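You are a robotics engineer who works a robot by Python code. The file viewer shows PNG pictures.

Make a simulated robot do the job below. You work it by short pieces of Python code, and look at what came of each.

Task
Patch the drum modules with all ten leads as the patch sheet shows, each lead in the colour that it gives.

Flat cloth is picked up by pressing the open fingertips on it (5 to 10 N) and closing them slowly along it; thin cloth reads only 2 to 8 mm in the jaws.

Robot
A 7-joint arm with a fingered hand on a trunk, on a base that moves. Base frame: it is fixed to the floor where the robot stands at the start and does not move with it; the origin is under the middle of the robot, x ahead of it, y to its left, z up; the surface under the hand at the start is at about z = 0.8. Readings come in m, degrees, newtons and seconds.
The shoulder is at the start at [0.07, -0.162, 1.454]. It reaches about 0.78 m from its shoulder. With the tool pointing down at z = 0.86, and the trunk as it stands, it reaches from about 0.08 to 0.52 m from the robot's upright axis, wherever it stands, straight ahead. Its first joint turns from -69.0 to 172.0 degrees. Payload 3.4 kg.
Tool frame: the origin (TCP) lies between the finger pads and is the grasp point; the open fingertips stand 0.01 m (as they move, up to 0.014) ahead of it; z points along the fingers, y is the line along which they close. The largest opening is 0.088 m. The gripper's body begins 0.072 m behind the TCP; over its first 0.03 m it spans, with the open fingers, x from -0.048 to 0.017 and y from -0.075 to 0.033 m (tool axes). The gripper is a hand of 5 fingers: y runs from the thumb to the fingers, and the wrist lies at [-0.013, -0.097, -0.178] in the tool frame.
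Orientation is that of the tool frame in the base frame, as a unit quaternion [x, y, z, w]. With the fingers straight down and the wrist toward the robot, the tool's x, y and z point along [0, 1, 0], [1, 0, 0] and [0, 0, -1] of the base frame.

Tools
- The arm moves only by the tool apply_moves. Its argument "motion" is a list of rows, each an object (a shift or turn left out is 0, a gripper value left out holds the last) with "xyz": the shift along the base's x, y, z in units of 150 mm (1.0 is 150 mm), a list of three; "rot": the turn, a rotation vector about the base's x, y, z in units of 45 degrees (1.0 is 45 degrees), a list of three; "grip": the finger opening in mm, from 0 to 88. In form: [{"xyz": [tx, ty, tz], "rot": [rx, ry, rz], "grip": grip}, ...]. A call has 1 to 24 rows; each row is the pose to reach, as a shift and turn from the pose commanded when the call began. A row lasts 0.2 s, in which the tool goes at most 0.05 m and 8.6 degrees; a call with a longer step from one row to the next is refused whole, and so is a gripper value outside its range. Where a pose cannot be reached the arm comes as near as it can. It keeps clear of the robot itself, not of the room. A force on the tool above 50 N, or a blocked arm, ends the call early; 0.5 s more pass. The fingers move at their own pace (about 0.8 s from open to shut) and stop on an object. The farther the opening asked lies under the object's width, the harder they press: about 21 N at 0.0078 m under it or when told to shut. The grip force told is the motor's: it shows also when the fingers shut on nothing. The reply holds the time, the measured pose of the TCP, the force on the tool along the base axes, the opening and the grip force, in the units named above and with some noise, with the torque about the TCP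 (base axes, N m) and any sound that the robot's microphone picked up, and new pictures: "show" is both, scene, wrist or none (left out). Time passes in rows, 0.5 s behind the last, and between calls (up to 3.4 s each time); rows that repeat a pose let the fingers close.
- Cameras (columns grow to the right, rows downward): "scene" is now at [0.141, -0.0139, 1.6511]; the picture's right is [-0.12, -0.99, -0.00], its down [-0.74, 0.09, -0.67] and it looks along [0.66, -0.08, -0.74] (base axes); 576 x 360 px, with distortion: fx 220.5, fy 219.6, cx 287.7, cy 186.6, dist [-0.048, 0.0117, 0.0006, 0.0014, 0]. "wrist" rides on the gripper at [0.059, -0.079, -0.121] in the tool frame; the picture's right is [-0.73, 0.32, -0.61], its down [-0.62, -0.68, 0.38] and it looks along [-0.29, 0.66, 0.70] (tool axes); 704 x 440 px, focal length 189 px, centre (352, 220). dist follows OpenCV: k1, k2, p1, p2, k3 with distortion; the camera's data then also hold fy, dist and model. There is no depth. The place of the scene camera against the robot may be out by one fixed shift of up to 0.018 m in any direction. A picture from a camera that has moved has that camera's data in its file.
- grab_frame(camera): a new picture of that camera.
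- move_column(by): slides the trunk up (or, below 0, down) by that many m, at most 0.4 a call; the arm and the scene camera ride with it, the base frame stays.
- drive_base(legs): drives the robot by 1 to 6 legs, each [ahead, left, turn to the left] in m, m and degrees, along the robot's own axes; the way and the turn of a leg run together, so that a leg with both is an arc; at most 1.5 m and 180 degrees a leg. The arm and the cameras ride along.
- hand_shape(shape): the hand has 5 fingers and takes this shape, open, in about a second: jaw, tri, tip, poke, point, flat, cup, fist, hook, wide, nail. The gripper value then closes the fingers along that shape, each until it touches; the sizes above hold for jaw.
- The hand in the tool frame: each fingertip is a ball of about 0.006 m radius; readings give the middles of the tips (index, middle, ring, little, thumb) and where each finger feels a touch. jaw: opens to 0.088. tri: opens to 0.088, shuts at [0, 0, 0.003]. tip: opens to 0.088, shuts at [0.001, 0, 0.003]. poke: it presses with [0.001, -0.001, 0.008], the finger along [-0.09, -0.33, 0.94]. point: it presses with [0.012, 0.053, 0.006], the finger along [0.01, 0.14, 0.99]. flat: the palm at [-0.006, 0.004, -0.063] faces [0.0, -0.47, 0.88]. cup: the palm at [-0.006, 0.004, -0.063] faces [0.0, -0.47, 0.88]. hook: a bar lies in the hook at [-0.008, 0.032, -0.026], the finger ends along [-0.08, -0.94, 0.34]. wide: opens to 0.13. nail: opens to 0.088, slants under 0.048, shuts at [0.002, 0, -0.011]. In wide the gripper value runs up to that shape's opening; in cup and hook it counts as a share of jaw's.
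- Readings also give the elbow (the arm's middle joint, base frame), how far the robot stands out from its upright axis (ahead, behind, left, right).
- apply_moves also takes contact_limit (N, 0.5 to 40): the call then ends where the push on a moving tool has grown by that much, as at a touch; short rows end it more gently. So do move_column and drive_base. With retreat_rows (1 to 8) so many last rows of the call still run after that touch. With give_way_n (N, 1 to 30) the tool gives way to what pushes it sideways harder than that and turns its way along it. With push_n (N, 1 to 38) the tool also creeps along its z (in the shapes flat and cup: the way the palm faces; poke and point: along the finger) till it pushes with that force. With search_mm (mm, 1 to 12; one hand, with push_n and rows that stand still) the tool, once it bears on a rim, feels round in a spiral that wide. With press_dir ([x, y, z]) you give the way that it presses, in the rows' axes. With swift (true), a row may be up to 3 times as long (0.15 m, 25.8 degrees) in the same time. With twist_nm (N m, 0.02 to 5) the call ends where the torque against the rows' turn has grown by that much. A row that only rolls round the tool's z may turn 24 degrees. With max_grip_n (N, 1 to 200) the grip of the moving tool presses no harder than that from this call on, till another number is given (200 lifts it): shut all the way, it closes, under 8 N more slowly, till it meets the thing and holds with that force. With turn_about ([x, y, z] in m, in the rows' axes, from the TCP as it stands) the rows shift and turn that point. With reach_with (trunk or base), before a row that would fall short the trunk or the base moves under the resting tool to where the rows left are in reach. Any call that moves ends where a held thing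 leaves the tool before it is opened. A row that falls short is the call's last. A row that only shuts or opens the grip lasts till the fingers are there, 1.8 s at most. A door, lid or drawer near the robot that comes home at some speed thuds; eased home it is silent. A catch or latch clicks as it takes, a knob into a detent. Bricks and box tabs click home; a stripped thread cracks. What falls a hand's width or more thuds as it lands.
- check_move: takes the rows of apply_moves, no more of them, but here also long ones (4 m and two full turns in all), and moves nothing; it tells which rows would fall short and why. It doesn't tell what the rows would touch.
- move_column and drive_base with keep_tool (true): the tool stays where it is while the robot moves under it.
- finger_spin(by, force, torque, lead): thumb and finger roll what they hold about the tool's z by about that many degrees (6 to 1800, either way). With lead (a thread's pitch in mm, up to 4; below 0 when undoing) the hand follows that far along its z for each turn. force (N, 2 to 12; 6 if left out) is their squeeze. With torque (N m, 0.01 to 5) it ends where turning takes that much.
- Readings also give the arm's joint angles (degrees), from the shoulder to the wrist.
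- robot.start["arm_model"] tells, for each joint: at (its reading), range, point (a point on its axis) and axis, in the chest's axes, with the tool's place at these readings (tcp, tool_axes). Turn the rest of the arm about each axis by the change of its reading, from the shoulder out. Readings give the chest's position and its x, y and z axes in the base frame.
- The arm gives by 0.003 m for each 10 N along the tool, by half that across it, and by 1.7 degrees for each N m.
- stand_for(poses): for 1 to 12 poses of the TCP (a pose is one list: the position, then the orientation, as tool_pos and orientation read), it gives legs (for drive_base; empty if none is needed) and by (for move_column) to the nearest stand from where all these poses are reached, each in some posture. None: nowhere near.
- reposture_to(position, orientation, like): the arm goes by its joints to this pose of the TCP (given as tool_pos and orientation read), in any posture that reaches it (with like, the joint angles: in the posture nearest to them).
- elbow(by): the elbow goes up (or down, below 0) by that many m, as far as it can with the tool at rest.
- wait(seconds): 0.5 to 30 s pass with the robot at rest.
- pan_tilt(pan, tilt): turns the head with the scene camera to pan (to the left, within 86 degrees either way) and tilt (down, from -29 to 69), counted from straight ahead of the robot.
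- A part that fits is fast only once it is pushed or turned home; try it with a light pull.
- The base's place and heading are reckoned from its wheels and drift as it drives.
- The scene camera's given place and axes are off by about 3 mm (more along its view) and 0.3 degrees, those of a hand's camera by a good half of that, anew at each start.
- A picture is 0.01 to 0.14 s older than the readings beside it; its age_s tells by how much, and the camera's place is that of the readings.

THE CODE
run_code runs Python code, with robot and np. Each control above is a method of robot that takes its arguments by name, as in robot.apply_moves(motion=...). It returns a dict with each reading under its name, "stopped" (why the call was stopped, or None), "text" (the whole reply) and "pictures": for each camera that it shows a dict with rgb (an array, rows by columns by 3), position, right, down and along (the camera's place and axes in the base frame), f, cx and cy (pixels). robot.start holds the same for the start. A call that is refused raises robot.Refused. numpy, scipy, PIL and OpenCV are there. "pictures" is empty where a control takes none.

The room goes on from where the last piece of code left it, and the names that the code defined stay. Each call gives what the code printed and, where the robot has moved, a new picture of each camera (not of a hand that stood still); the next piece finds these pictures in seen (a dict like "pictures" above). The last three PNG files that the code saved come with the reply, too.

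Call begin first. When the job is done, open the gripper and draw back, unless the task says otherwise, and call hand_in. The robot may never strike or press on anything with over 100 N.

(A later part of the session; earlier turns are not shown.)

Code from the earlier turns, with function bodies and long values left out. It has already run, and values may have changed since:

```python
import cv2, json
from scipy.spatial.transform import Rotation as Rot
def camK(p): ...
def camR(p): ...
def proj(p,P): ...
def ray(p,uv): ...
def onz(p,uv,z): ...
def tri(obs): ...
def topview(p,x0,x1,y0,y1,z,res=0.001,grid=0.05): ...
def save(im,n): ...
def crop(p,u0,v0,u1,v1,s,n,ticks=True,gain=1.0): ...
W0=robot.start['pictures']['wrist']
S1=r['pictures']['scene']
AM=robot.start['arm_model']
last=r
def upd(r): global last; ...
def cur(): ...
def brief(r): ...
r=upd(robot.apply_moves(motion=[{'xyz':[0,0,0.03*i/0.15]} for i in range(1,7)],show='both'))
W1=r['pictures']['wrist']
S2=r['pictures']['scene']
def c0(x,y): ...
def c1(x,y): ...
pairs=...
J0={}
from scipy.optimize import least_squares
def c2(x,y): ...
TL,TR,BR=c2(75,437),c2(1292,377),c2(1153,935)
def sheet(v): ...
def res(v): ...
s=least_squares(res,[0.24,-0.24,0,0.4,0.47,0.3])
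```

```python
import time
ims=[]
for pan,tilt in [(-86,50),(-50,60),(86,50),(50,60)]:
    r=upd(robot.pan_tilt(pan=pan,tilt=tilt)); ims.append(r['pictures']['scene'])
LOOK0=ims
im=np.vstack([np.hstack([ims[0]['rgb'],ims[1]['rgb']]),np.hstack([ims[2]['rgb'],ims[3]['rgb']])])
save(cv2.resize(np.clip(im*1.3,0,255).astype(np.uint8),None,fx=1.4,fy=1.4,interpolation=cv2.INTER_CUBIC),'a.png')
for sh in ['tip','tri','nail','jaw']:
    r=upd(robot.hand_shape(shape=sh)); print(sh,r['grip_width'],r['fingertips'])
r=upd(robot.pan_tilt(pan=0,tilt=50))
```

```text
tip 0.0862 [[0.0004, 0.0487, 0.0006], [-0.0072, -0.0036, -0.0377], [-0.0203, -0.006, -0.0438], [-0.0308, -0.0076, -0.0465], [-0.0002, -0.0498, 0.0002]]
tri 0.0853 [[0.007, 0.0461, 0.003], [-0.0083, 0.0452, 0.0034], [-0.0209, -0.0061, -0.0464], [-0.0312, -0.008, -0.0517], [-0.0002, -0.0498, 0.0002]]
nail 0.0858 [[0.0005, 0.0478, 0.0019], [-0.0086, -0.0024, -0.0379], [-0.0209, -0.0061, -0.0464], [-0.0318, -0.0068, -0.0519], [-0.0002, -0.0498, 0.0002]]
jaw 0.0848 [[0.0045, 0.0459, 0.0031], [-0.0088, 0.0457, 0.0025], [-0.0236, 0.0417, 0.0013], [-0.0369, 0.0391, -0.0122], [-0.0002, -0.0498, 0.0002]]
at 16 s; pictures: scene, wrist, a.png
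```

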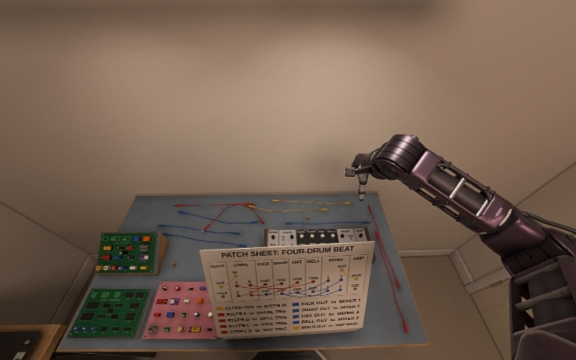

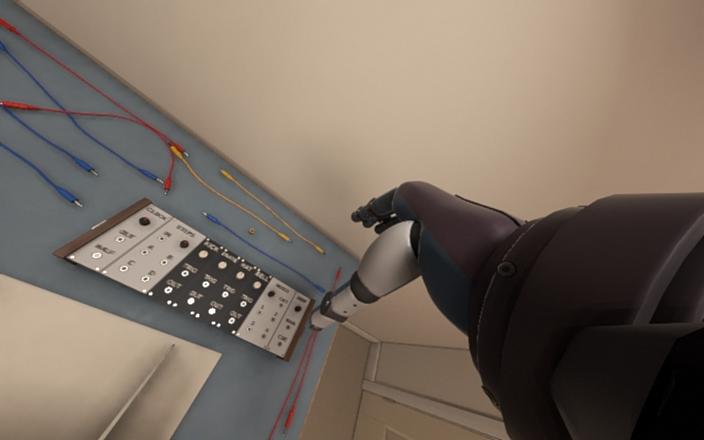

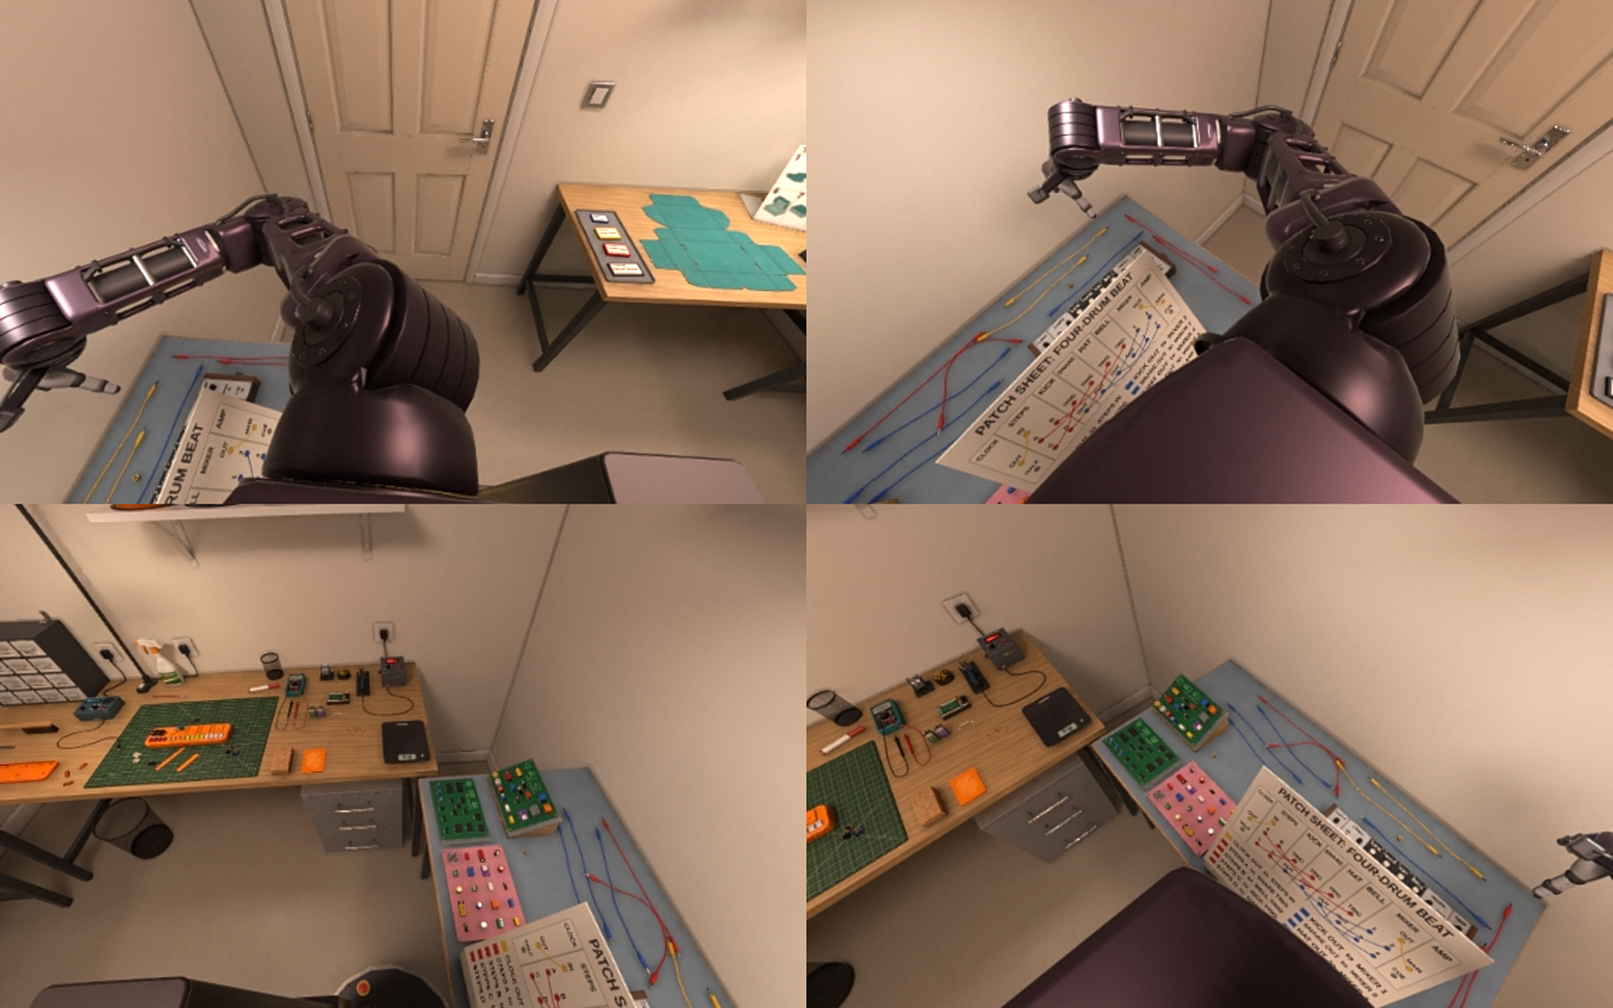

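```python
p=LOOK0[0]
for nm,uv,z in [('desk corner',(607,301),0.75),('desk far corner',(559,185),0.75),('foot',(538,370),0),('foot2',(521,292),0),('foot3',(728,398),0),('door bottom',(440,280),0),('door l',(380,280),0)]:
    print(nm,onz(p,[np.array(uv)/1.4],z))
p=LOOK0[2]
for nm,uv,z in [('bench corner',(439,775-504),0.75),('bench left',(0,800-504),0.75),('bin',(135,850-504),0)]:
    print(nm,onz(p,[np.array(uv)/1.4],z))
r=upd(robot.drive_base(legs=[[-0.33,0.0,0]])); print(r['text'])
S3=r['pictures']['scene']
W3=robot.grab_frame(camera='wrist')
print(W3.keys())
```

```text
desk corner [[-0.6109 -0.7089  0.75  ]]
desk far corner [[-0.6132 -1.3761  0.75  ]]
foot [[-0.6318 -0.7457  0.    ]]
foot2 [[-0.6259 -1.258  -0.    ]]
foot3 [[-1.6067 -0.6514  0.    ]]
door bottom [[-0.104  -1.3183  0.    ]]
door l [[ 0.2921 -1.2902  0.    ]]
bench corner [[0.2413 0.7829 0.75  ]]
bench left [[-1.3735  0.7817  0.75  ]]
bin [[-1.4533  0.9359  0.    ]]
clock: 18.4
tool_pos: [0.1834, -0.1816, 1.2069]
orientation: [0.708, 0.706, 0.0, 0.0]
force: [0.6, 0.5, 0.2]
wrist_torque: [-0.01, 0.0, -0.01]
grip_width: 0.0871
grasp_force: 0.0
shape: jaw
fingertips: [[0.0045, 0.0459, 0.0031], [-0.0092, 0.0507, 0.0046], [-0.0232, 0.0498, -0.0003], [-0.0374, 0.0479, -0.0167], [-0.0002, -0.0498, 0.0002]]
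joint angles: [51.0, 50.1, -53.1, 114.5, 40.4, -81.3, 52.5]
elbow: [-0.0894, -0.3825, 1.3311]
trunk travel left (down, up): [-0.94, 0.0]
robot x, y, heading: [-0.3298, 0.0006, -0.3]
stands out: [0.581, 0.261, 0.261, 0.461]
chest position: [-0.3326, 0.0001, 1.4534]
chest axes: [[1.0, -0.003, -0.0001], [0.003, 1.0, 0.0018], [0.0001, -0.0018, 1.0]]
head pan, tilt: [0.0, 50.0]
dict_keys(['stopped', 'text', 'taken', 'pictures'])
at 18 s; pictures: scene, wrist
```

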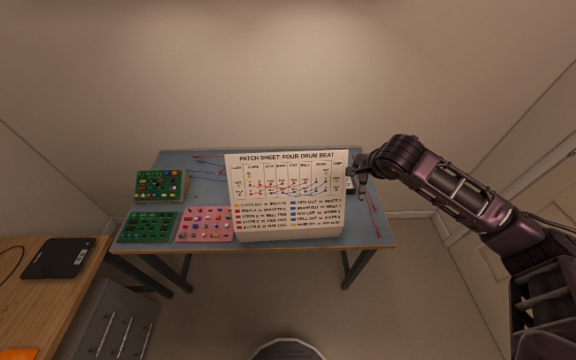

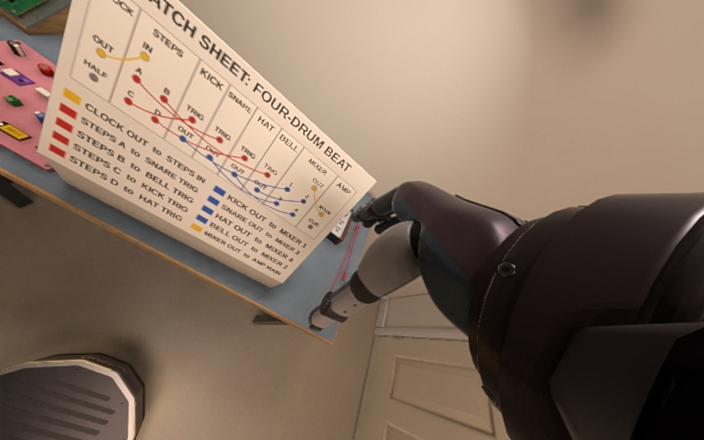

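```python
W3=W3['pictures']['wrist']
P=sheet(s.x); SHEET0=P.copy()
def planeview(p,o,ex,ey,w,h,res):
    U,V=np.meshgrid(np.arange(0,w,res),np.arange(0,h,res))
    X=o+U[...,None]*ex+V[...,None]*ey
    uv=proj(p,X.reshape(-1,3)).reshape(U.shape+(2,)).astype(np.float32)
    return cv2.remap(p['rgb'],uv[...,0],uv[...,1],cv2.INTER_CUBIC)
ex=P[1]-P[0]; ex/=np.linalg.norm(ex); ey=P[2]-P[1]; ey/=np.linalg.norm(ey)
save(planeview(W3,P[0]-0.03*ex-0.02*ey,ex,ey,0.54,0.38,0.0004),'a.png')
crop(S3,90,130,430,360,4,'b.png',gain=1.6)
print(tri([(S2,TR),(S3,(347.5,148))]),tri([(S2,TL),(S3,(224,153))]))
for uv in [(345,289),(189,292),(352,277),(341,252)]: print(onz(S3,[uv],0))
```

```text
(array([ 0.3682, -0.2013,  1.1761]), [array([-1. ,  0.2]), array([ 0.7, -0.2])]) (array([0.3504, 0.2037, 1.1699]), [array([-1.2, -0.2]), array([0.8, 0.3])])
[[ 0.2374 -0.404   0.    ]]
[[0.2163 0.6987 0.    ]]
[[ 0.3204 -0.469   0.    ]]
[[ 0.5141 -0.418   0.    ]]
at 18 s; pictures: a.png, b.png
```

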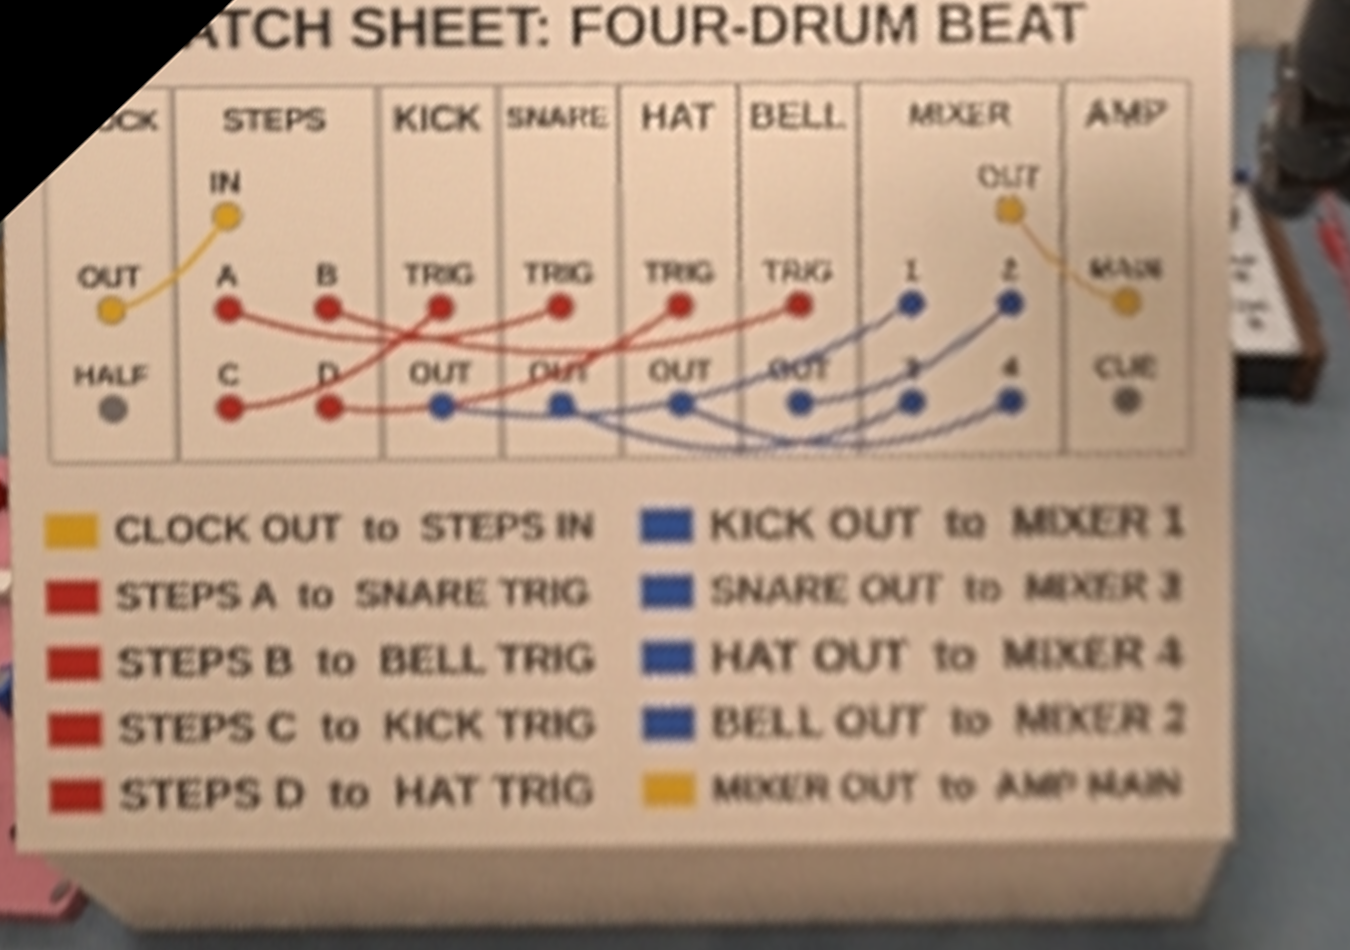

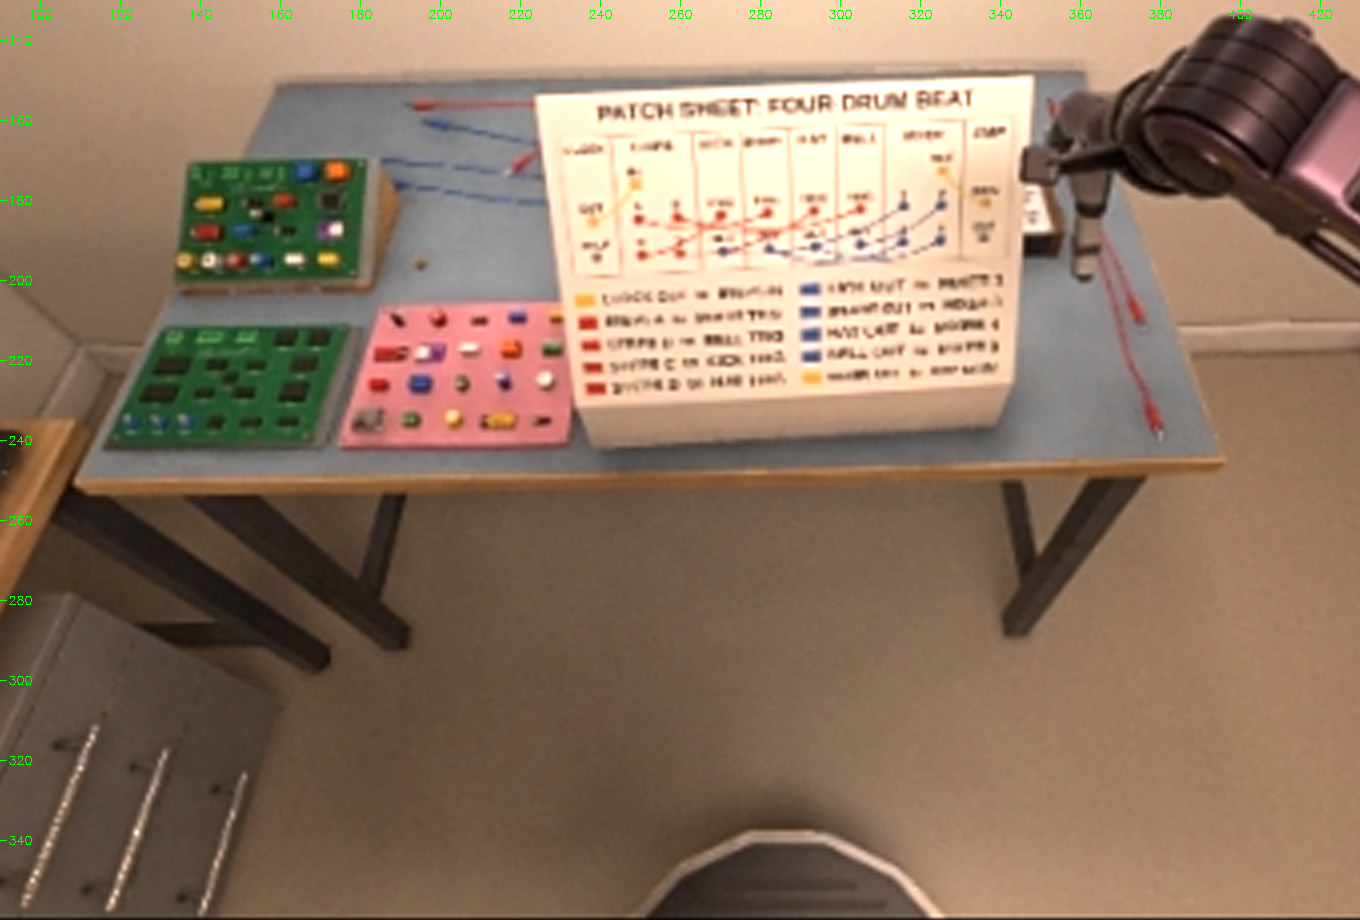

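```python
lib=r'''
AT=np.radians(AM['at']); RNG=np.radians(AM['range']); PT=np.array(AM['point']); AX=np.array(AM['axis']); AX=AX/np.linalg.norm(AX,axis=1,keepdims=True)
TCP0=np.array(AM['tcp']); TA0=np.array(AM['tool_axes']).T
u_,s_,vt_=np.linalg.svd(TA0); TA0=u_@vt_
def rod(a,t):
    K=np.array([[0,-a[2],a[1]],[a[2],0,-a[0]],[-a[1],a[0],0]]); return np.eye(3)+np.sin(t)*K+(1-np.cos(t))*K@K
def fk(q):
    R=np.eye(3); t=np.zeros(3); pts=[]; axs=[]
    for i in range(7):
        pts.append(R@PT[i]+t); axs.append(R@AX[i])
        Ri=rod(AX[i],q[i]-AT[i]); ti=PT[i]-Ri@PT[i]
        t=R@ti+t; R=R@Ri
    return R@TCP0+t,R@TA0,np.array(pts),np.array(axs)
def chest(r=None):
    r=r or last
    A=np.array(r['chest axes']).T; u,s,vt=np.linalg.svd(A)
    return np.array(r['chest position']),u@vt
def ik(p,R,q0,C,it=60,margin=0.03):
    cp,cR=C; pl=cR.T@(p-cp); Rl=cR.T@R; q=np.array(q0,float)
    for _ in range(it):
        t,Rt,pts,axs=fk(q)
        e=np.r_[pl-t,0.2*Rot.from_matrix(Rl@Rt.T).as_rotvec()]
        if np.linalg.norm(e)<2e-4: break
        J=np.vstack([np.cross(axs,t-pts).T,0.2*axs.T])
        w=np.ones(7)
        for _2 in range(3):
            Jw=J*w; dq=w*(Jw.T@np.linalg.solve(Jw@Jw.T+1e-4*np.eye(6),e))
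            bad=((q>=RNG[:,1]-margin-1e-6)&(dq>0))|((q<=RNG[:,0]+margin+1e-6)&(dq<0))
            if not bad.any(): break
            w[bad]=0
        n=np.abs(dq).max()
        if n>0.3: dq*=0.3/n
        q=np.clip(q+dq,RNG[:,0]+margin,RNG[:,1]-margin)
    return q,np.linalg.norm(e)
def armpts(q,C):
    t,Rt,pts,axs=fk(q); cp,cR=C
    return cp+cR@pts[1],cp+cR@pts[3],cp+cR@pts[5]
def rows_to(p,R,grip=None,step=0.03,astep=7.0,p0=None,R0=None,pstart=None,Rstart=None):
    if p0 is None: p0,R0=cur()
    if pstart is None: pstart,Rstart=p0,R0
    dp=np.array(p)-pstart; dr=(R*Rstart.inv()).as_rotvec()
    n=max(1,int(np.ceil(max(np.linalg.norm(dp)/step,np.degrees(np.linalg.norm(dr))/astep))))
    out=[]
    for i in range(1,n+1):
        f=i/n; pi=pstart+dp*f; Ri=Rot.from_rotvec(dr*f)*Rstart
        row={'xyz':((pi-p0)/0.15).tolist(),'rot':((Ri*R0.inv()).as_rotvec()/np.radians(45)).tolist()}
        if grip is not None: row['grip']=grip
        out.append(row)
    return out
def goto(p,R=None,grip=None,step=0.03,astep=7.0,hold=0,**kw):
    if R is None: R=cur()[1]
    p=np.array(p,float)
    for k in range(20):
        rows=rows_to(p,R,grip,step,astep)
        fin=len(rows)+hold<=24
        rows=rows+[rows[-1]]*hold if fin else rows[:min(len(rows),24)]
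        r=upd(robot.apply_moves(motion=rows,**kw))
        if r['stopped'] or fin: break
    ep=np.linalg.norm(cur()[0]-p); er=np.degrees((cur()[1]*R.inv()).magnitude())
    if r['stopped'] or ep>0.004 or er>2: print('  goto: stopped',r['stopped'],'err %.4f %.1f'%(ep,er))
    return r
def grab(cam='wrist'):
    return robot.grab_frame(camera=cam)['pictures'][cam]
def Raxes(x=None,y=None,z=None):
    n=lambda v:np.array(v,float)/np.linalg.norm(v)
    if x is None: z=n(z); y=n(y); y=n(y-z*(y@z)); x=np.cross(y,z)
    elif y is None: z=n(z); x=n(x); x=n(x-z*(x@z)); y=np.cross(z,x)
    else: x=n(x); y=n(y); y=n(y-x*(x@y)); z=np.cross(x,y)
    return Rot.from_matrix(np.array([x,y,z]).T)
'''
exec(lib); open('lib1.py','w').write(lib)
C=chest(); q=np.radians(last['joint angles']); t,Rt,pts,axs=fk(q)
print(C[0]+C[1]@t,last['tool_pos'],armpts(q,C),last['elbow'])
print(np.linalg.norm(pts[3]-pts[1]),np.linalg.norm(pts[5]-pts[3]),pts)
p,R=cur()
r=robot.check_move(motion=rows_to(p+[-0.1,0.1,0.05],R)); print(r)
```

```text
[ 0.1835 -0.1795  1.2066] [0.1834, -0.1816, 1.2069] (array([-0.2638, -0.1595,  1.4534]), array([-0.0861, -0.3824,  1.331 ]), array([ 0.0867, -0.1918,  1.3844])) [-0.0894, -0.3825, 1.3311]
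0.31019266892091857 0.26266509634232776 [[ 0.0693 -0.0928  0.0002]
 [ 0.0693 -0.1594  0.0003]
 [ 0.1155 -0.2305 -0.037 ]
 [ 0.2477 -0.3819 -0.1217]
 [ 0.3184 -0.3302 -0.1111]
 [ 0.4198 -0.1908 -0.0686]
 [ 0.4529 -0.1908 -0.1125]]
{'stopped': None, 'text': 'every row is in reach\nfingertips at the last pose, as now bent (base frame): [[0.129, -0.076, 1.254], [0.133, -0.091, 1.253], [0.133, -0.104, 1.257], [0.131, -0.118, 1.273], [0.033, -0.081, 1.256]]', 'every row is in reach': '', 'fingertips at the last pose, as now bent (base frame)': [[0.129, -0.076, 1.254], [0.133, -0.091, 1.253], [0.133, -0.104, 1.257], [0.131, -0.118, 1.273], [0.033, -0.081, 1.256]], 'pictures': {}}
at 18 s; pictures: scene, wrist
```

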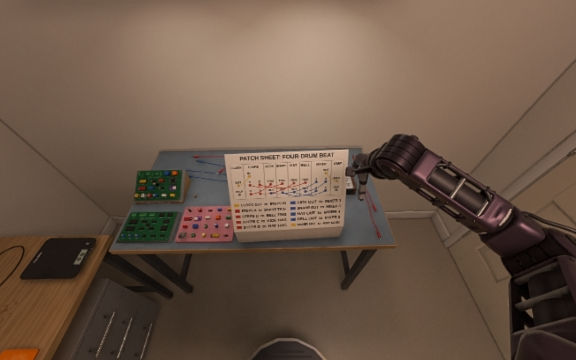

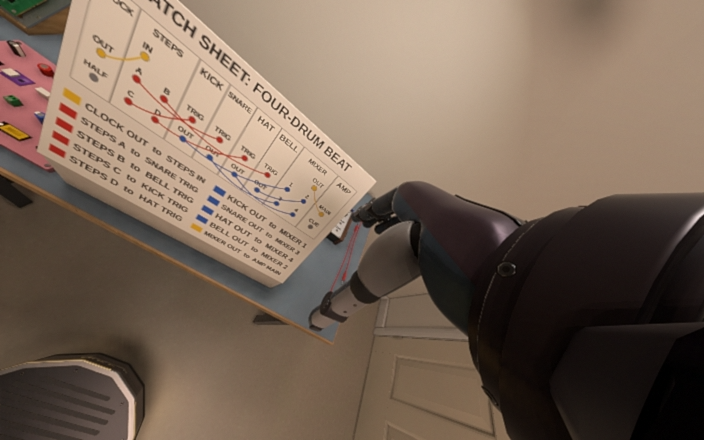

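```python
C=chest(); q=np.radians(last['joint angles'])
RB=Raxes(y=[0.87,0,-0.5],z=[0,1,0]); pB=np.array([0.06,0.02,1.46])
qq,e=ik(pB,RB.as_matrix(),q,C); print(np.degrees(qq),e,armpts(qq,C))
p,R=cur()
goto([0.09,-0.12,1.30],R)
r=goto(pB,RB); brief(r)
upd(robot.hand_shape(shape='nail'))
upd(robot.pan_tilt(pan=-5,tilt=35))
r=upd(robot.apply_moves(motion=[{'grip':10}]*3)); print(r['text'])
HB=grab('scene'); HW=grab('wrist')
def annot(p,name,s=4,half=(130,90),gain=1.5):
    pos,R=cur(); c=proj(p,pos+R.apply([0,0,-0.06]))[0]
    u0,v0=c[0]-half[0],c[1]-half[1]
    im=crop(p,u0,v0,c[0]+half[0],c[1]+half[1],s,None,ticks=False,gain=gain)
    for t in last['fingertips']:
        uv=proj(p,pos+R.apply(t))[0]; cv2.circle(im,(int((uv[0]-u0)*s),int((uv[1]-v0)*s)),4,(0,255,0),-1)
    for i,col in enumerate([(255,0,0),(0,255,0),(0,128,255)]):
        for k in range(-10,6):
            uv=proj(p,pos+R.apply(np.eye(3)[i]*0.01*k))[0]; cv2.circle(im,(int((uv[0]-u0)*s),int((uv[1]-v0)*s)),2,col,-1)
    if name: save(im,name)
    return im
annot(HB,'a.png',s=6,half=(110,80),gain=2);
```

```text
[ 52.3522  41.4514 -30.7321 142.2811  64.3193 -65.1533 140.367 ] 0.0035380186336841884 (array([-0.2638, -0.1595,  1.4534]), array([-0.0584, -0.3537,  1.3255]), array([-0.0255, -0.1587,  1.4985]))
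t 24.4 pos [0.0594, 0.0218, 1.4628] q [0.613, 0.352, 0.354, -0.613] F [-0.4, -0.2, -0.4] grip 0.0871 0.1 J [91.9, 58.7, -78.5, 143.4, 52.7, -37.4, 165.9] elb [-0.081, -0.4099, 1.4619] stop None
clock: 28.6
tool_pos: [0.0593, 0.0216, 1.4628]
orientation: [0.613, 0.353, 0.353, -0.612]
force: [0.3, -0.2, 0.6]
mean force: [0.09, -0.06, 0.13]
wrist_torque: [0.01, 0.04, 0.01]
grip_width: 0.0108
grasp_force: 0.0
shape: nail
fingertips: [[0.0029, 0.0111, -0.0106], [-0.0086, -0.0037, -0.0393], [-0.0206, -0.0064, -0.0458], [-0.0297, -0.007, -0.0518], [0.0034, -0.0124, -0.0124]]
joint angles: [91.9, 58.7, -78.5, 143.4, 52.7, -37.4, 165.9]
elbow: [-0.081, -0.4099, 1.4619]
joints allow a turn about the tool's z of: [120.0, 0.0]
trunk travel left (down, up): [-0.94, 0.0]
robot x, y, heading: [-0.3298, 0.0006, -0.3]
stands out: [0.438, 0.261, 0.261, 0.478]
chest position: [-0.3329, 0.0002, 1.451]
chest axes: [[1.0, -0.003, -0.0005], [0.003, 1.0, 0.0017], [0.0005, -0.0017, 1.0]]
head pan, tilt: [-5.0, 35.0]
at 29 s; pictures: scene, wrist, a.png
```

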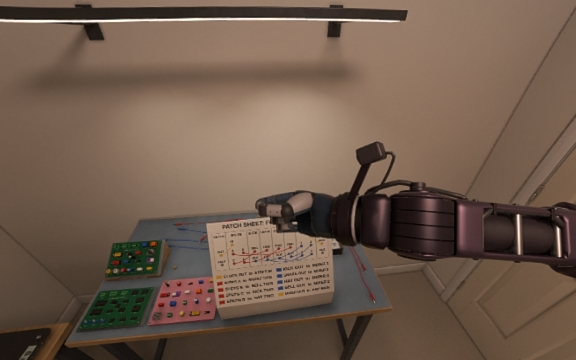

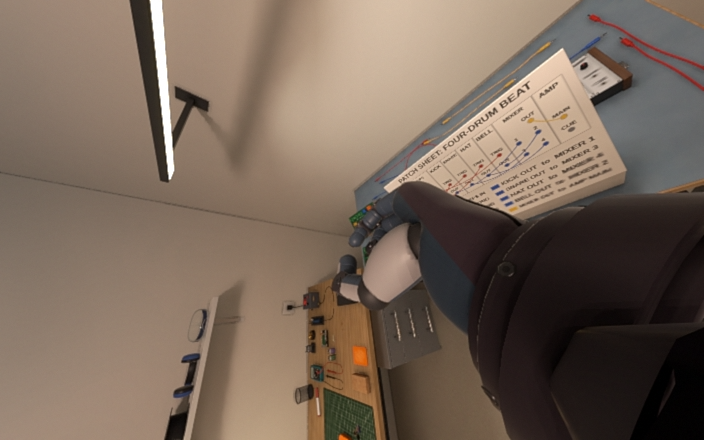

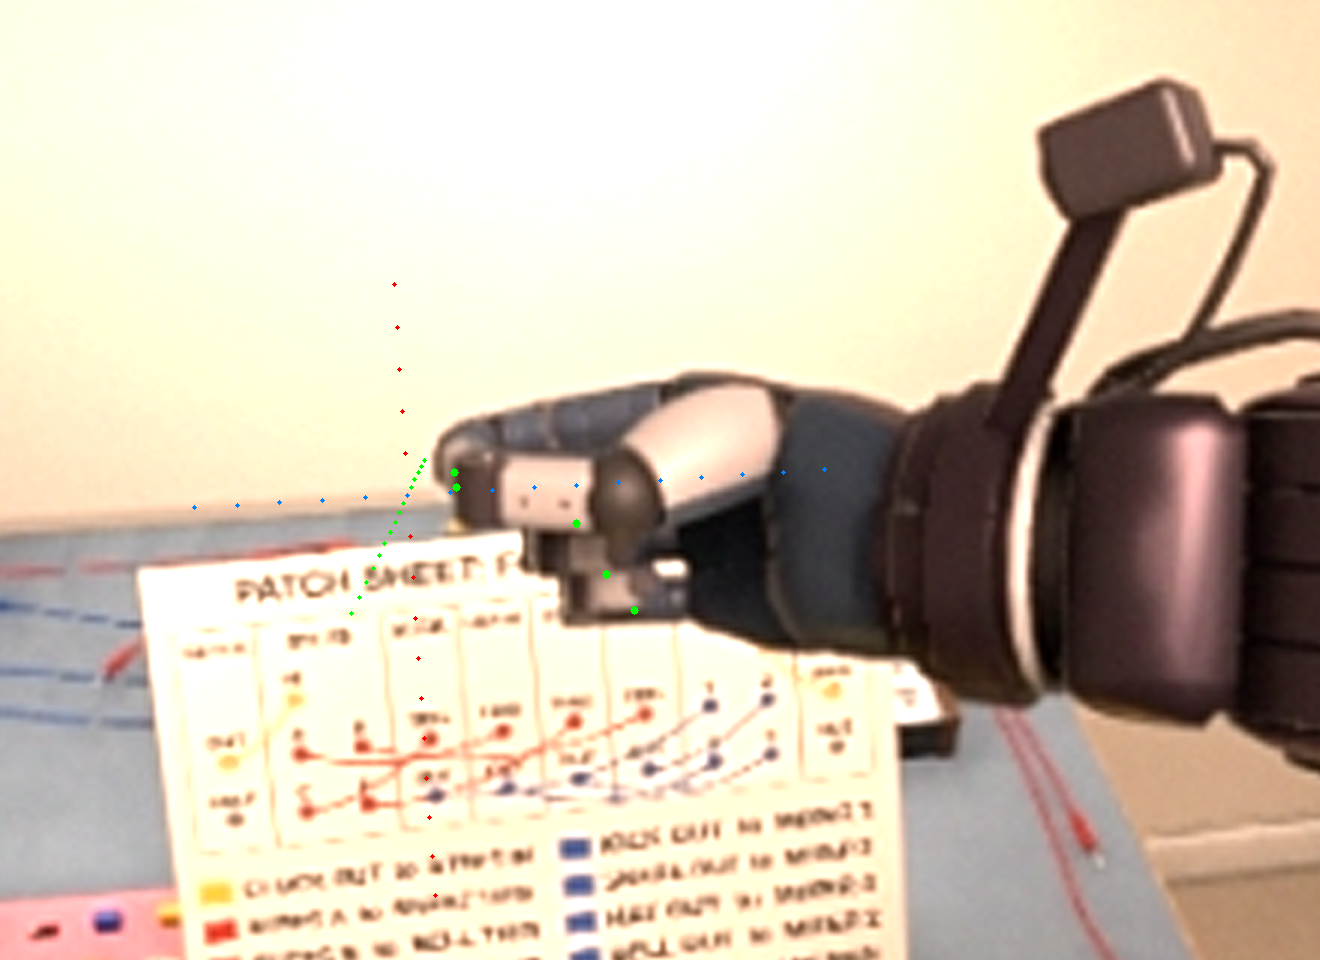

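```python
upd(robot.hand_shape(shape='tip'))
r=upd(robot.apply_moves(motion=[{'grip':10}]*3)); print(r['fingertips'])
H1=grab('scene'); HWtip=grab('wrist')
i1=annot(H1,None,s=5,half=(80,60),gain=2)
p,R=cur()
RA=Rot.from_rotvec([0,np.radians(-80),0])*R
C=chest(); q=np.radians(last['joint angles'])
print(RA.as_matrix().T)
print(robot.check_move(motion=rows_to(p,RA))['text'])
r=goto(p,RA); brief(r)
H2=grab('scene'); i2=annot(H2,None,s=5,half=(80,60),gain=2)
upd(robot.hand_shape(shape='nail'))
r=upd(robot.apply_moves(motion=[{'grip':10}]*3)); H3=grab('scene'); i3=annot(H3,None,s=5,half=(80,60),gain=2)
i4=crop(HWtip,290,170,450,290,5,None,gain=1.5)
hh=min(i.shape[0] for i in (i1,i2,i3,i4)); ww=min(i.shape[1] for i in (i1,i2,i3,i4))
save(np.vstack([np.hstack([i1[:hh,:ww],i2[:hh,:ww]]),np.hstack([i4[:hh,:ww],i3[:hh,:ww]])]),'a.png')
```

```text
[[0.0006, 0.0109, 0.003], [-0.0072, -0.0029, -0.0405], [-0.0208, -0.0053, -0.0472], [-0.0302, -0.0065, -0.0519], [-0.0003, -0.0121, 0.0027]]
[[-0.7651  0.0007  0.644 ]
 [ 0.644  -0.0012  0.7651]
 [ 0.0013  1.      0.0005]]
would fall short: row 1, 2, 3, 4, 5, 6, 7 (row 1: joint 4 at its end (1 is at the shoulder); short by 0.001 m and 3.0 degrees; another posture of the arm reaches the last pose; with reach_with the robot looks for a place from which the rows are in reach)
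fingertips at the last pose, as now bent (base frame): [[0.066, 0.023, 1.47], [0.063, -0.02, 1.454], [0.072, -0.027, 1.443], [0.079, -0.032, 1.435], [0.052, 0.023, 1.452]]
  goto: stopped None err 0.0027 76.9
t 32.9 pos [0.0611, 0.0199, 1.4617] q [0.603, 0.37, 0.369, -0.602] F [0.9, -0.2, 0.1] grip 0.0093 0.0 J [89.2, 58.4, -75.3, 143.4, 51.1, -38.3, 164.0] elb [-0.0783, -0.4085, 1.448] stop None
at 36 s; pictures: scene, wrist, a.png
```

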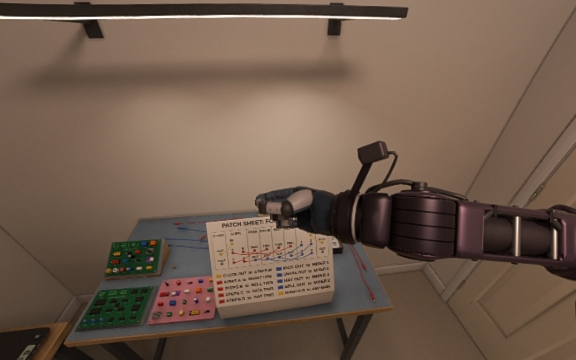

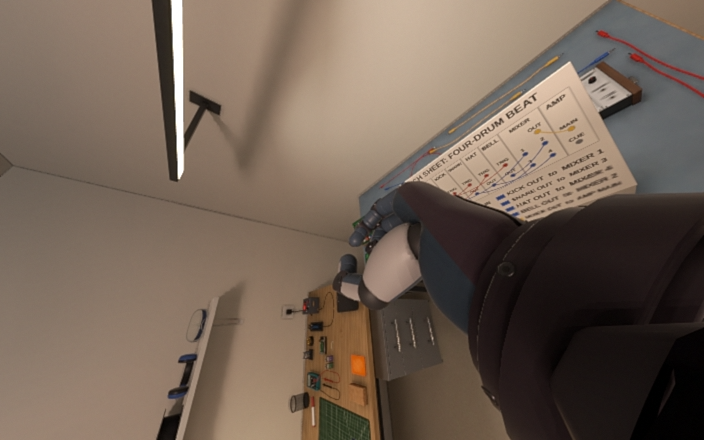

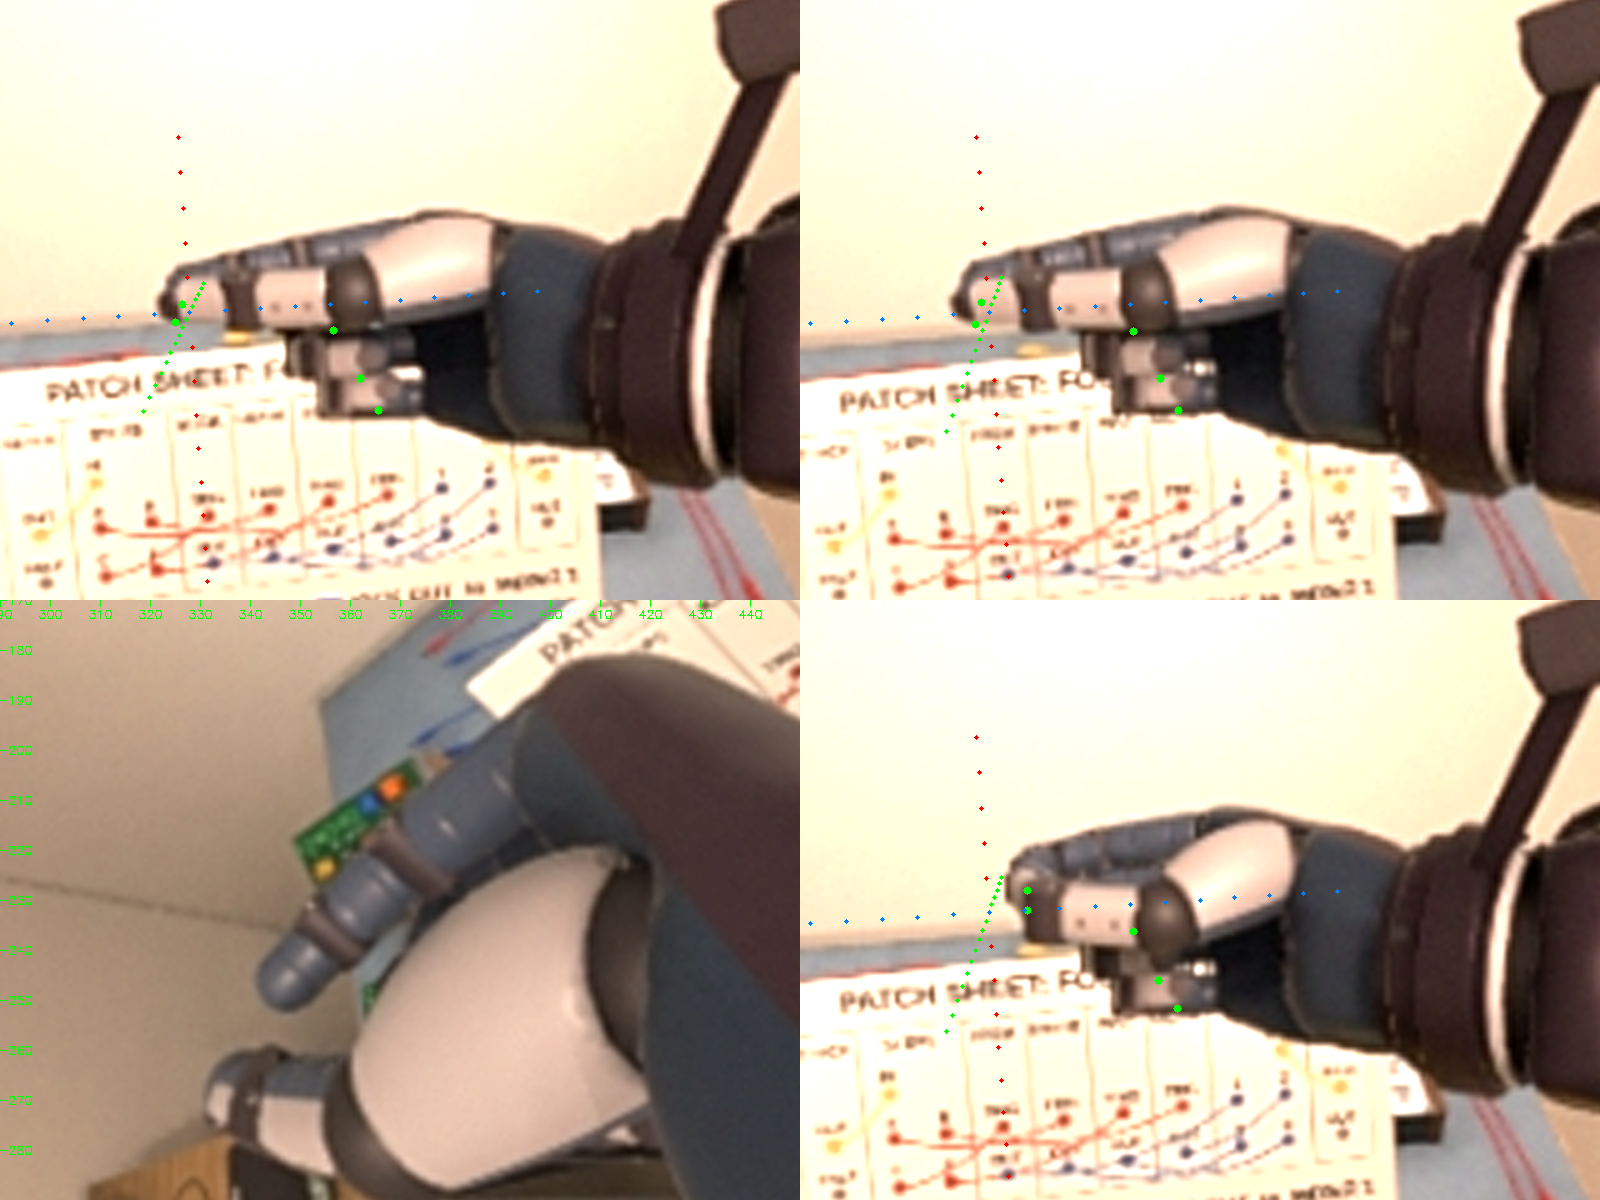

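```python
upd(robot.hand_shape(shape='tip'))
r=goto([0.10,-0.15,1.28],Raxes(y=[1,0,0.3],z=[0.3,0,-1])); brief(r)
lib2=r'''
t0_,R0_,P0_,A0_=fk(np.zeros(7))
SH=P0_[1]; WR=P0_[5]; EL=P0_[3]
W_T=R0_.T@(WR-t0_)
def decomp(Rm,a1,a2,a3):
    # Rm (n,3,3) = rot(a1,q1) rot(a2,q2) rot(a3,q3); a2 perpendicular to both
    b=np.cross(a1,a2); b/=np.linalg.norm(b); a2o=np.cross(b,a1)
    F=np.array([b*-1,a2o,a1]).T   # z=a1,y=a2
    if np.linalg.det(F)<0: F[:,0]*=-1
    v=F.T@a3; lam=np.arctan2(v[0],v[2])
    M=F.T@Rm@F@rod(np.array([0,1.,0]),lam)
    be=np.arccos(np.clip(M[:,2,2],-1,1)); al=np.arctan2(M[:,1,2],M[:,0,2]); ga=np.arctan2(M[:,2,1],-M[:,2,0])
    wrap=lambda x:(x+np.pi)%(2*np.pi)-np.pi
    return [np.stack([wrap(al),wrap(be-lam),wrap(ga)],1),np.stack([wrap(al+np.pi),wrap(-be-lam),wrap(ga+np.pi)],1)]
Q4S=np.radians(np.linspace(12,144,265)); D4S=np.array([np.linalg.norm(EL+rod(A0_[3],a)@(WR-EL)-SH) for a in Q4S])
SW=np.radians(np.arange(0,360,5.))
def ikall(p,Rm,C):
    cp,cR=C; pl=cR.T@(p-cp); Rl=cR.T@Rm
    w=pl+Rl@W_T-SH; d=np.linalg.norm(w)
    if d>D4S.max() or d<D4S.min(): return np.zeros((0,7)),np.zeros((0,3)),None
    q4=np.interp(-d,-D4S,Q4S); R4=rod(A0_[3],q4); w0=EL+R4@(WR-EL)-SH
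    u=w/d; u0=w0/np.linalg.norm(w0); ax=np.cross(u0,u); Rmin=rod(ax/np.linalg.norm(ax),np.arctan2(np.linalg.norm(ax),u0@u))
    Rs=Rot.from_rotvec(SW[:,None]*u).as_matrix()@Rmin
    Rw=np.transpose(Rs@R4,(0,2,1))@Rl@R0_.T
    E=cp+(SH+Rs@(EL-SH))@cR.T
    Q=[];EE=[]
    for a in decomp(Rs,A0_[0],A0_[1],A0_[2]):
        for b in decomp(Rw,A0_[4],A0_[5],A0_[6]):
            q=np.c_[a,np.full(len(a),q4),b]; ok=((q>=RNG[:,0])&(q<=RNG[:,1])).all(1); Q.append(q[ok]); EE.append(E[ok])
    return np.vstack(Q),np.vstack(EE),cp+cR@(w+SH)
def jmargin(Q): return np.degrees(np.minimum(Q-RNG[:,0],RNG[:,1]-Q).min(-1))
DOWN=np.array([0,0,-1.])
def Rpick(yaw,th):
    # plug lies flat, pin points along yaw (deg); th = angle of the pin from tool z toward tool +x
    a=np.array([np.cos(np.radians(yaw)),np.sin(np.radians(yaw)),0]); t=np.radians(th); sg=np.sign(th)
    return Raxes(x=a*np.sin(t)-sg*DOWN*np.cos(t),z=a*np.cos(t)+DOWN*abs(np.sin(t)))
def Rins(yaw,th):
    # pin points down; the fingers lean toward yaw (deg)
    a=np.array([np.cos(np.radians(yaw)),np.sin(np.radians(yaw)),0]); t=np.radians(th); sg=np.sign(th)
    return Raxes(x=DOWN*np.sin(t)-sg*a*np.cos(t),z=DOWN*np.cos(t)+a*abs(np.sin(t)))
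def Cof(x,y,h,z): return np.array([x,y,z]),Rot.from_euler('z',h,degrees=True).as_matrix()
'''
exec(lib2); open('lib2.py','w').write(lib2)
print(A0_,P0_,W_T)
p,R=cur(); Q,E,W=ikall(p,R.as_matrix(),chest()); q=np.radians(last['joint angles'])
i=np.abs(Q-q).max(1).argmin(); print(np.degrees(Q[i]),E[i],W)
```

```text
goto: stopped None err 0.0713 27.5
t 40.0 pos [0.0911, -0.1001, 1.3302] q [0.724, 0.653, 0.194, -0.112] F [0.3, -0.4, 0.7] grip 0.0842 0.0 J [101.3, 63.3, -94.4, 143.8, 53.1, -67.5, 104.2] elb [-0.102, -0.4215, 1.4743] stop None
[[ 0.     -1.      0.0016]
 [-1.      0.     -0.0006]
 [ 0.0006 -0.0016 -1.    ]
 [ 0.     -1.      0.0016]
 [ 0.0006 -0.0017 -1.    ]
 [-0.0001 -1.      0.0016]
 [ 0.0007 -0.0016 -1.    ]] [[ 0.0693 -0.0928  0.0002]
 [ 0.0693 -0.1594  0.0003]
 [ 0.0694 -0.1595 -0.0924]
 [ 0.0979 -0.1599 -0.3086]
 [ 0.0695 -0.16   -0.3921]
 [ 0.0695 -0.1603 -0.5697]
 [ 0.0695 -0.1604 -0.6247]] [-0.0126 -0.0968 -0.1778]
[ 99.2602  63.7214 -92.3009 143.3033  53.2882 -67.7107 102.9707] [-0.1056 -0.4248  1.4709] [-0.0294 -0.1734  1.476 ]
at 40 s; pictures: scene, wrist
```

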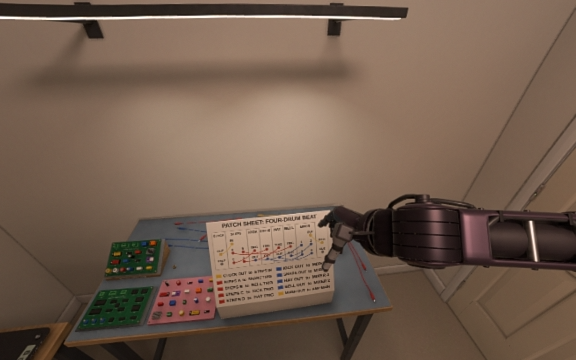

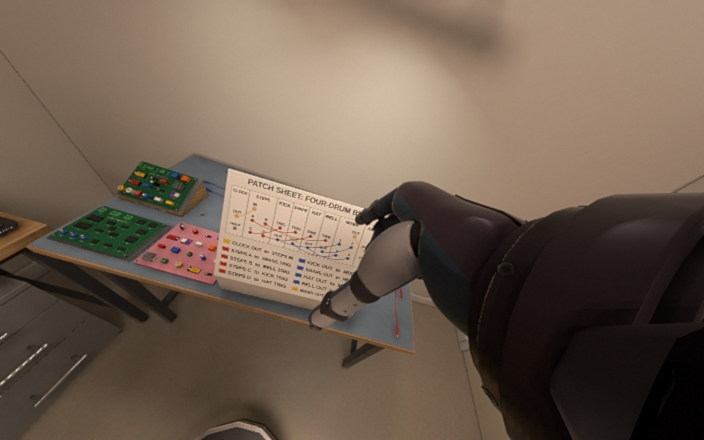

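```python
lib3=r'''
ENV={'wall':0.82,'sheet':np.array([[0.345,0.21,1.175],[0.37,-0.21,1.175],[0.225,-0.22,0.90]]),'table':0.80}
def d_sheet(P):
    a,b,c=ENV['sheet']; e1=a-b; w=np.linalg.norm(e1); e1=e1/w; e2=c-b; e2=e2-e1*(e2@e1); h=np.linalg.norm(e2); e2=e2/h
    d=P-b; u=np.clip(d@e1,0,w); v=np.clip(d@e2,0,h)
    d1=np.linalg.norm(d-u[...,None]*e1-v[...,None]*e2,axis=-1)
    lo=np.array([c[0]-0.02,c[1],0.7]); hi=np.array([c[0]+0.17,a[1],c[2]])
    d2=np.linalg.norm(P-np.clip(P,lo,hi),axis=-1)
    return np.minimum(d1,d2)
HANDPTS=np.array([[0.067,-0.087,-0.13,0.025],[-0.013,-0.06,-0.125,0.042],[-0.013,-0.015,-0.08,0.035],[-0.013,0.02,-0.045,0.025],[0,-0.04,-0.04,0.013]])
def clear(p,Rm,E,W,C):
    S=C[0]+C[1]@SH; f=np.linspace(0,1,7)[None,:,None]
    P=np.concatenate([S+(E[:,None]-S)*f,E[:,None]+(W-E[:,None])*f],1)
    rad=np.r_[np.linspace(0.075,0.06,7),np.linspace(0.06,0.045,7)]
    c=np.minimum(np.minimum(d_sheet(P),ENV['wall']-P[...,0]),P[...,2]-0.87)-rad
    H=p+HANDPTS[:,:3]@Rm.T
    ch=(np.minimum(d_sheet(H),ENV['wall']-H[:,0])-HANDPTS[:,3]).min()
    # own trunk
    L=(P[:,4:]-C[0])@C[1]; own=np.hypot(L[...,0]-0.02,L[...,1])-0.13-rad[4:]+0.03
    return np.minimum(np.minimum(c.min(1),ch),own.min(1))
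def feas(p,R,C,cl=0.02,jm=4):
    Rm=R.as_matrix(); Q,E,W=ikall(np.array(p,float),Rm,C)
    if len(Q)==0: return Q,E
    ok=(clear(np.array(p,float),Rm,E,W,C)>cl)&(jmargin(Q)>jm)&(Q[:,3]>np.radians(22))
    return Q[ok],E[ok]
'''
exec(lib3); open('lib3.py','w').write(lib3)
yaws=np.arange(-180,180,15)
def rng(p,Rf,th,st,zs=(1.45,1.35,1.25,1.15,1.05)):
    return ''.join('#' if any(len(feas(p,Rf(y,th),Cof(*st,z))[0]) for z in zs) else '.' for y in yaws)
print('yaw:  -180  -90   0     90')
tests=[('ins CLK',[0.505,0.055,0.86],Rins,50),('ins C',[0.47,0.015,0.86],Rins,50),('ins HO',[0.472,-0.14,0.86],Rins,50),('ins MAIN',[0.51,-0.3,0.86],Rins,50),
('pk .55,.2 v',[0.55,0.21,0.805],Rpick,89),('pk .74,.16 v',[0.74,0.17,0.805],Rpick,89),('pk .68,.1',[0.68,0.1,0.805],Rpick,50),('pk .68,-.1',[0.68,-0.1,0.805],Rpick,50),('pk .68,-.3',[0.68,-0.3,0.805],Rpick,50),('pk .68,-.1 v',[0.68,-0.1,0.805],Rpick,89),('pk .4,-.4',[0.4,-0.4,0.805],Rpick,50)]
sts=[(0.35,-0.70,90),(0.45,-0.70,115),(0.5,-0.70,140),(0.3,-0.70,115),(0.03,-0.13,0),(0.0,-0.55,40)]
t0=time.time()
print(' '*14,sts)
for nm,p,Rf,th in tests:
    print('%-13s'%nm,' | '.join(rng(p,Rf,th,st) for st in sts))
print(time.time()-t0)
```

```text
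yaw:  -180  -90   0     90
               [(0.35, -0.7, 90), (0.45, -0.7, 115), (0.5, -0.7, 140), (0.3, -0.7, 115), (0.03, -0.13, 0), (0.0, -0.55, 40)]
ins CLK       ...............####..... | ...............#####.... | ...............######... | ...............####..... | ...............##....... | ........................
ins C         .................###.... | .................####... | .................#####.. | .................####... | .................##..... | ........................
ins HO        ................######.. | ................######## | ................######## | ................######.. | ................###..... | ................###.....
ins MAIN      ............############ | ##...........########### | #####.....##..########## | ..........############## | ..........#######....... | ..........#########.....
pk .55,.2 v   ........................ | ........................ | ........................ | ........................ | ........................ | ........................
pk .74,.16 v  ........................ | ........................ | ........................ | ........................ | ........................ | ........................
pk .68,.1     ........................ | ........................ | ........................ | ........................ | ........................ | ........................
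pk .68,-.1    ........................ | ........................ | ........................ | ........................ | ........................ | ........................
pk .68,-.3    ........................ | ........................ | ........................ | ........................ | ........................ | ........................
pk .68,-.1 v  ###..............####### | ###............######### | ###...........########## | ###.............######## | ..................####.. | ........................
pk .4,-.4     ........................ | ........................ | ........................ | ........................ | ........................ | ........................
13.30234432220459
at 40 s; pictures: none, as the robot has not moved
```

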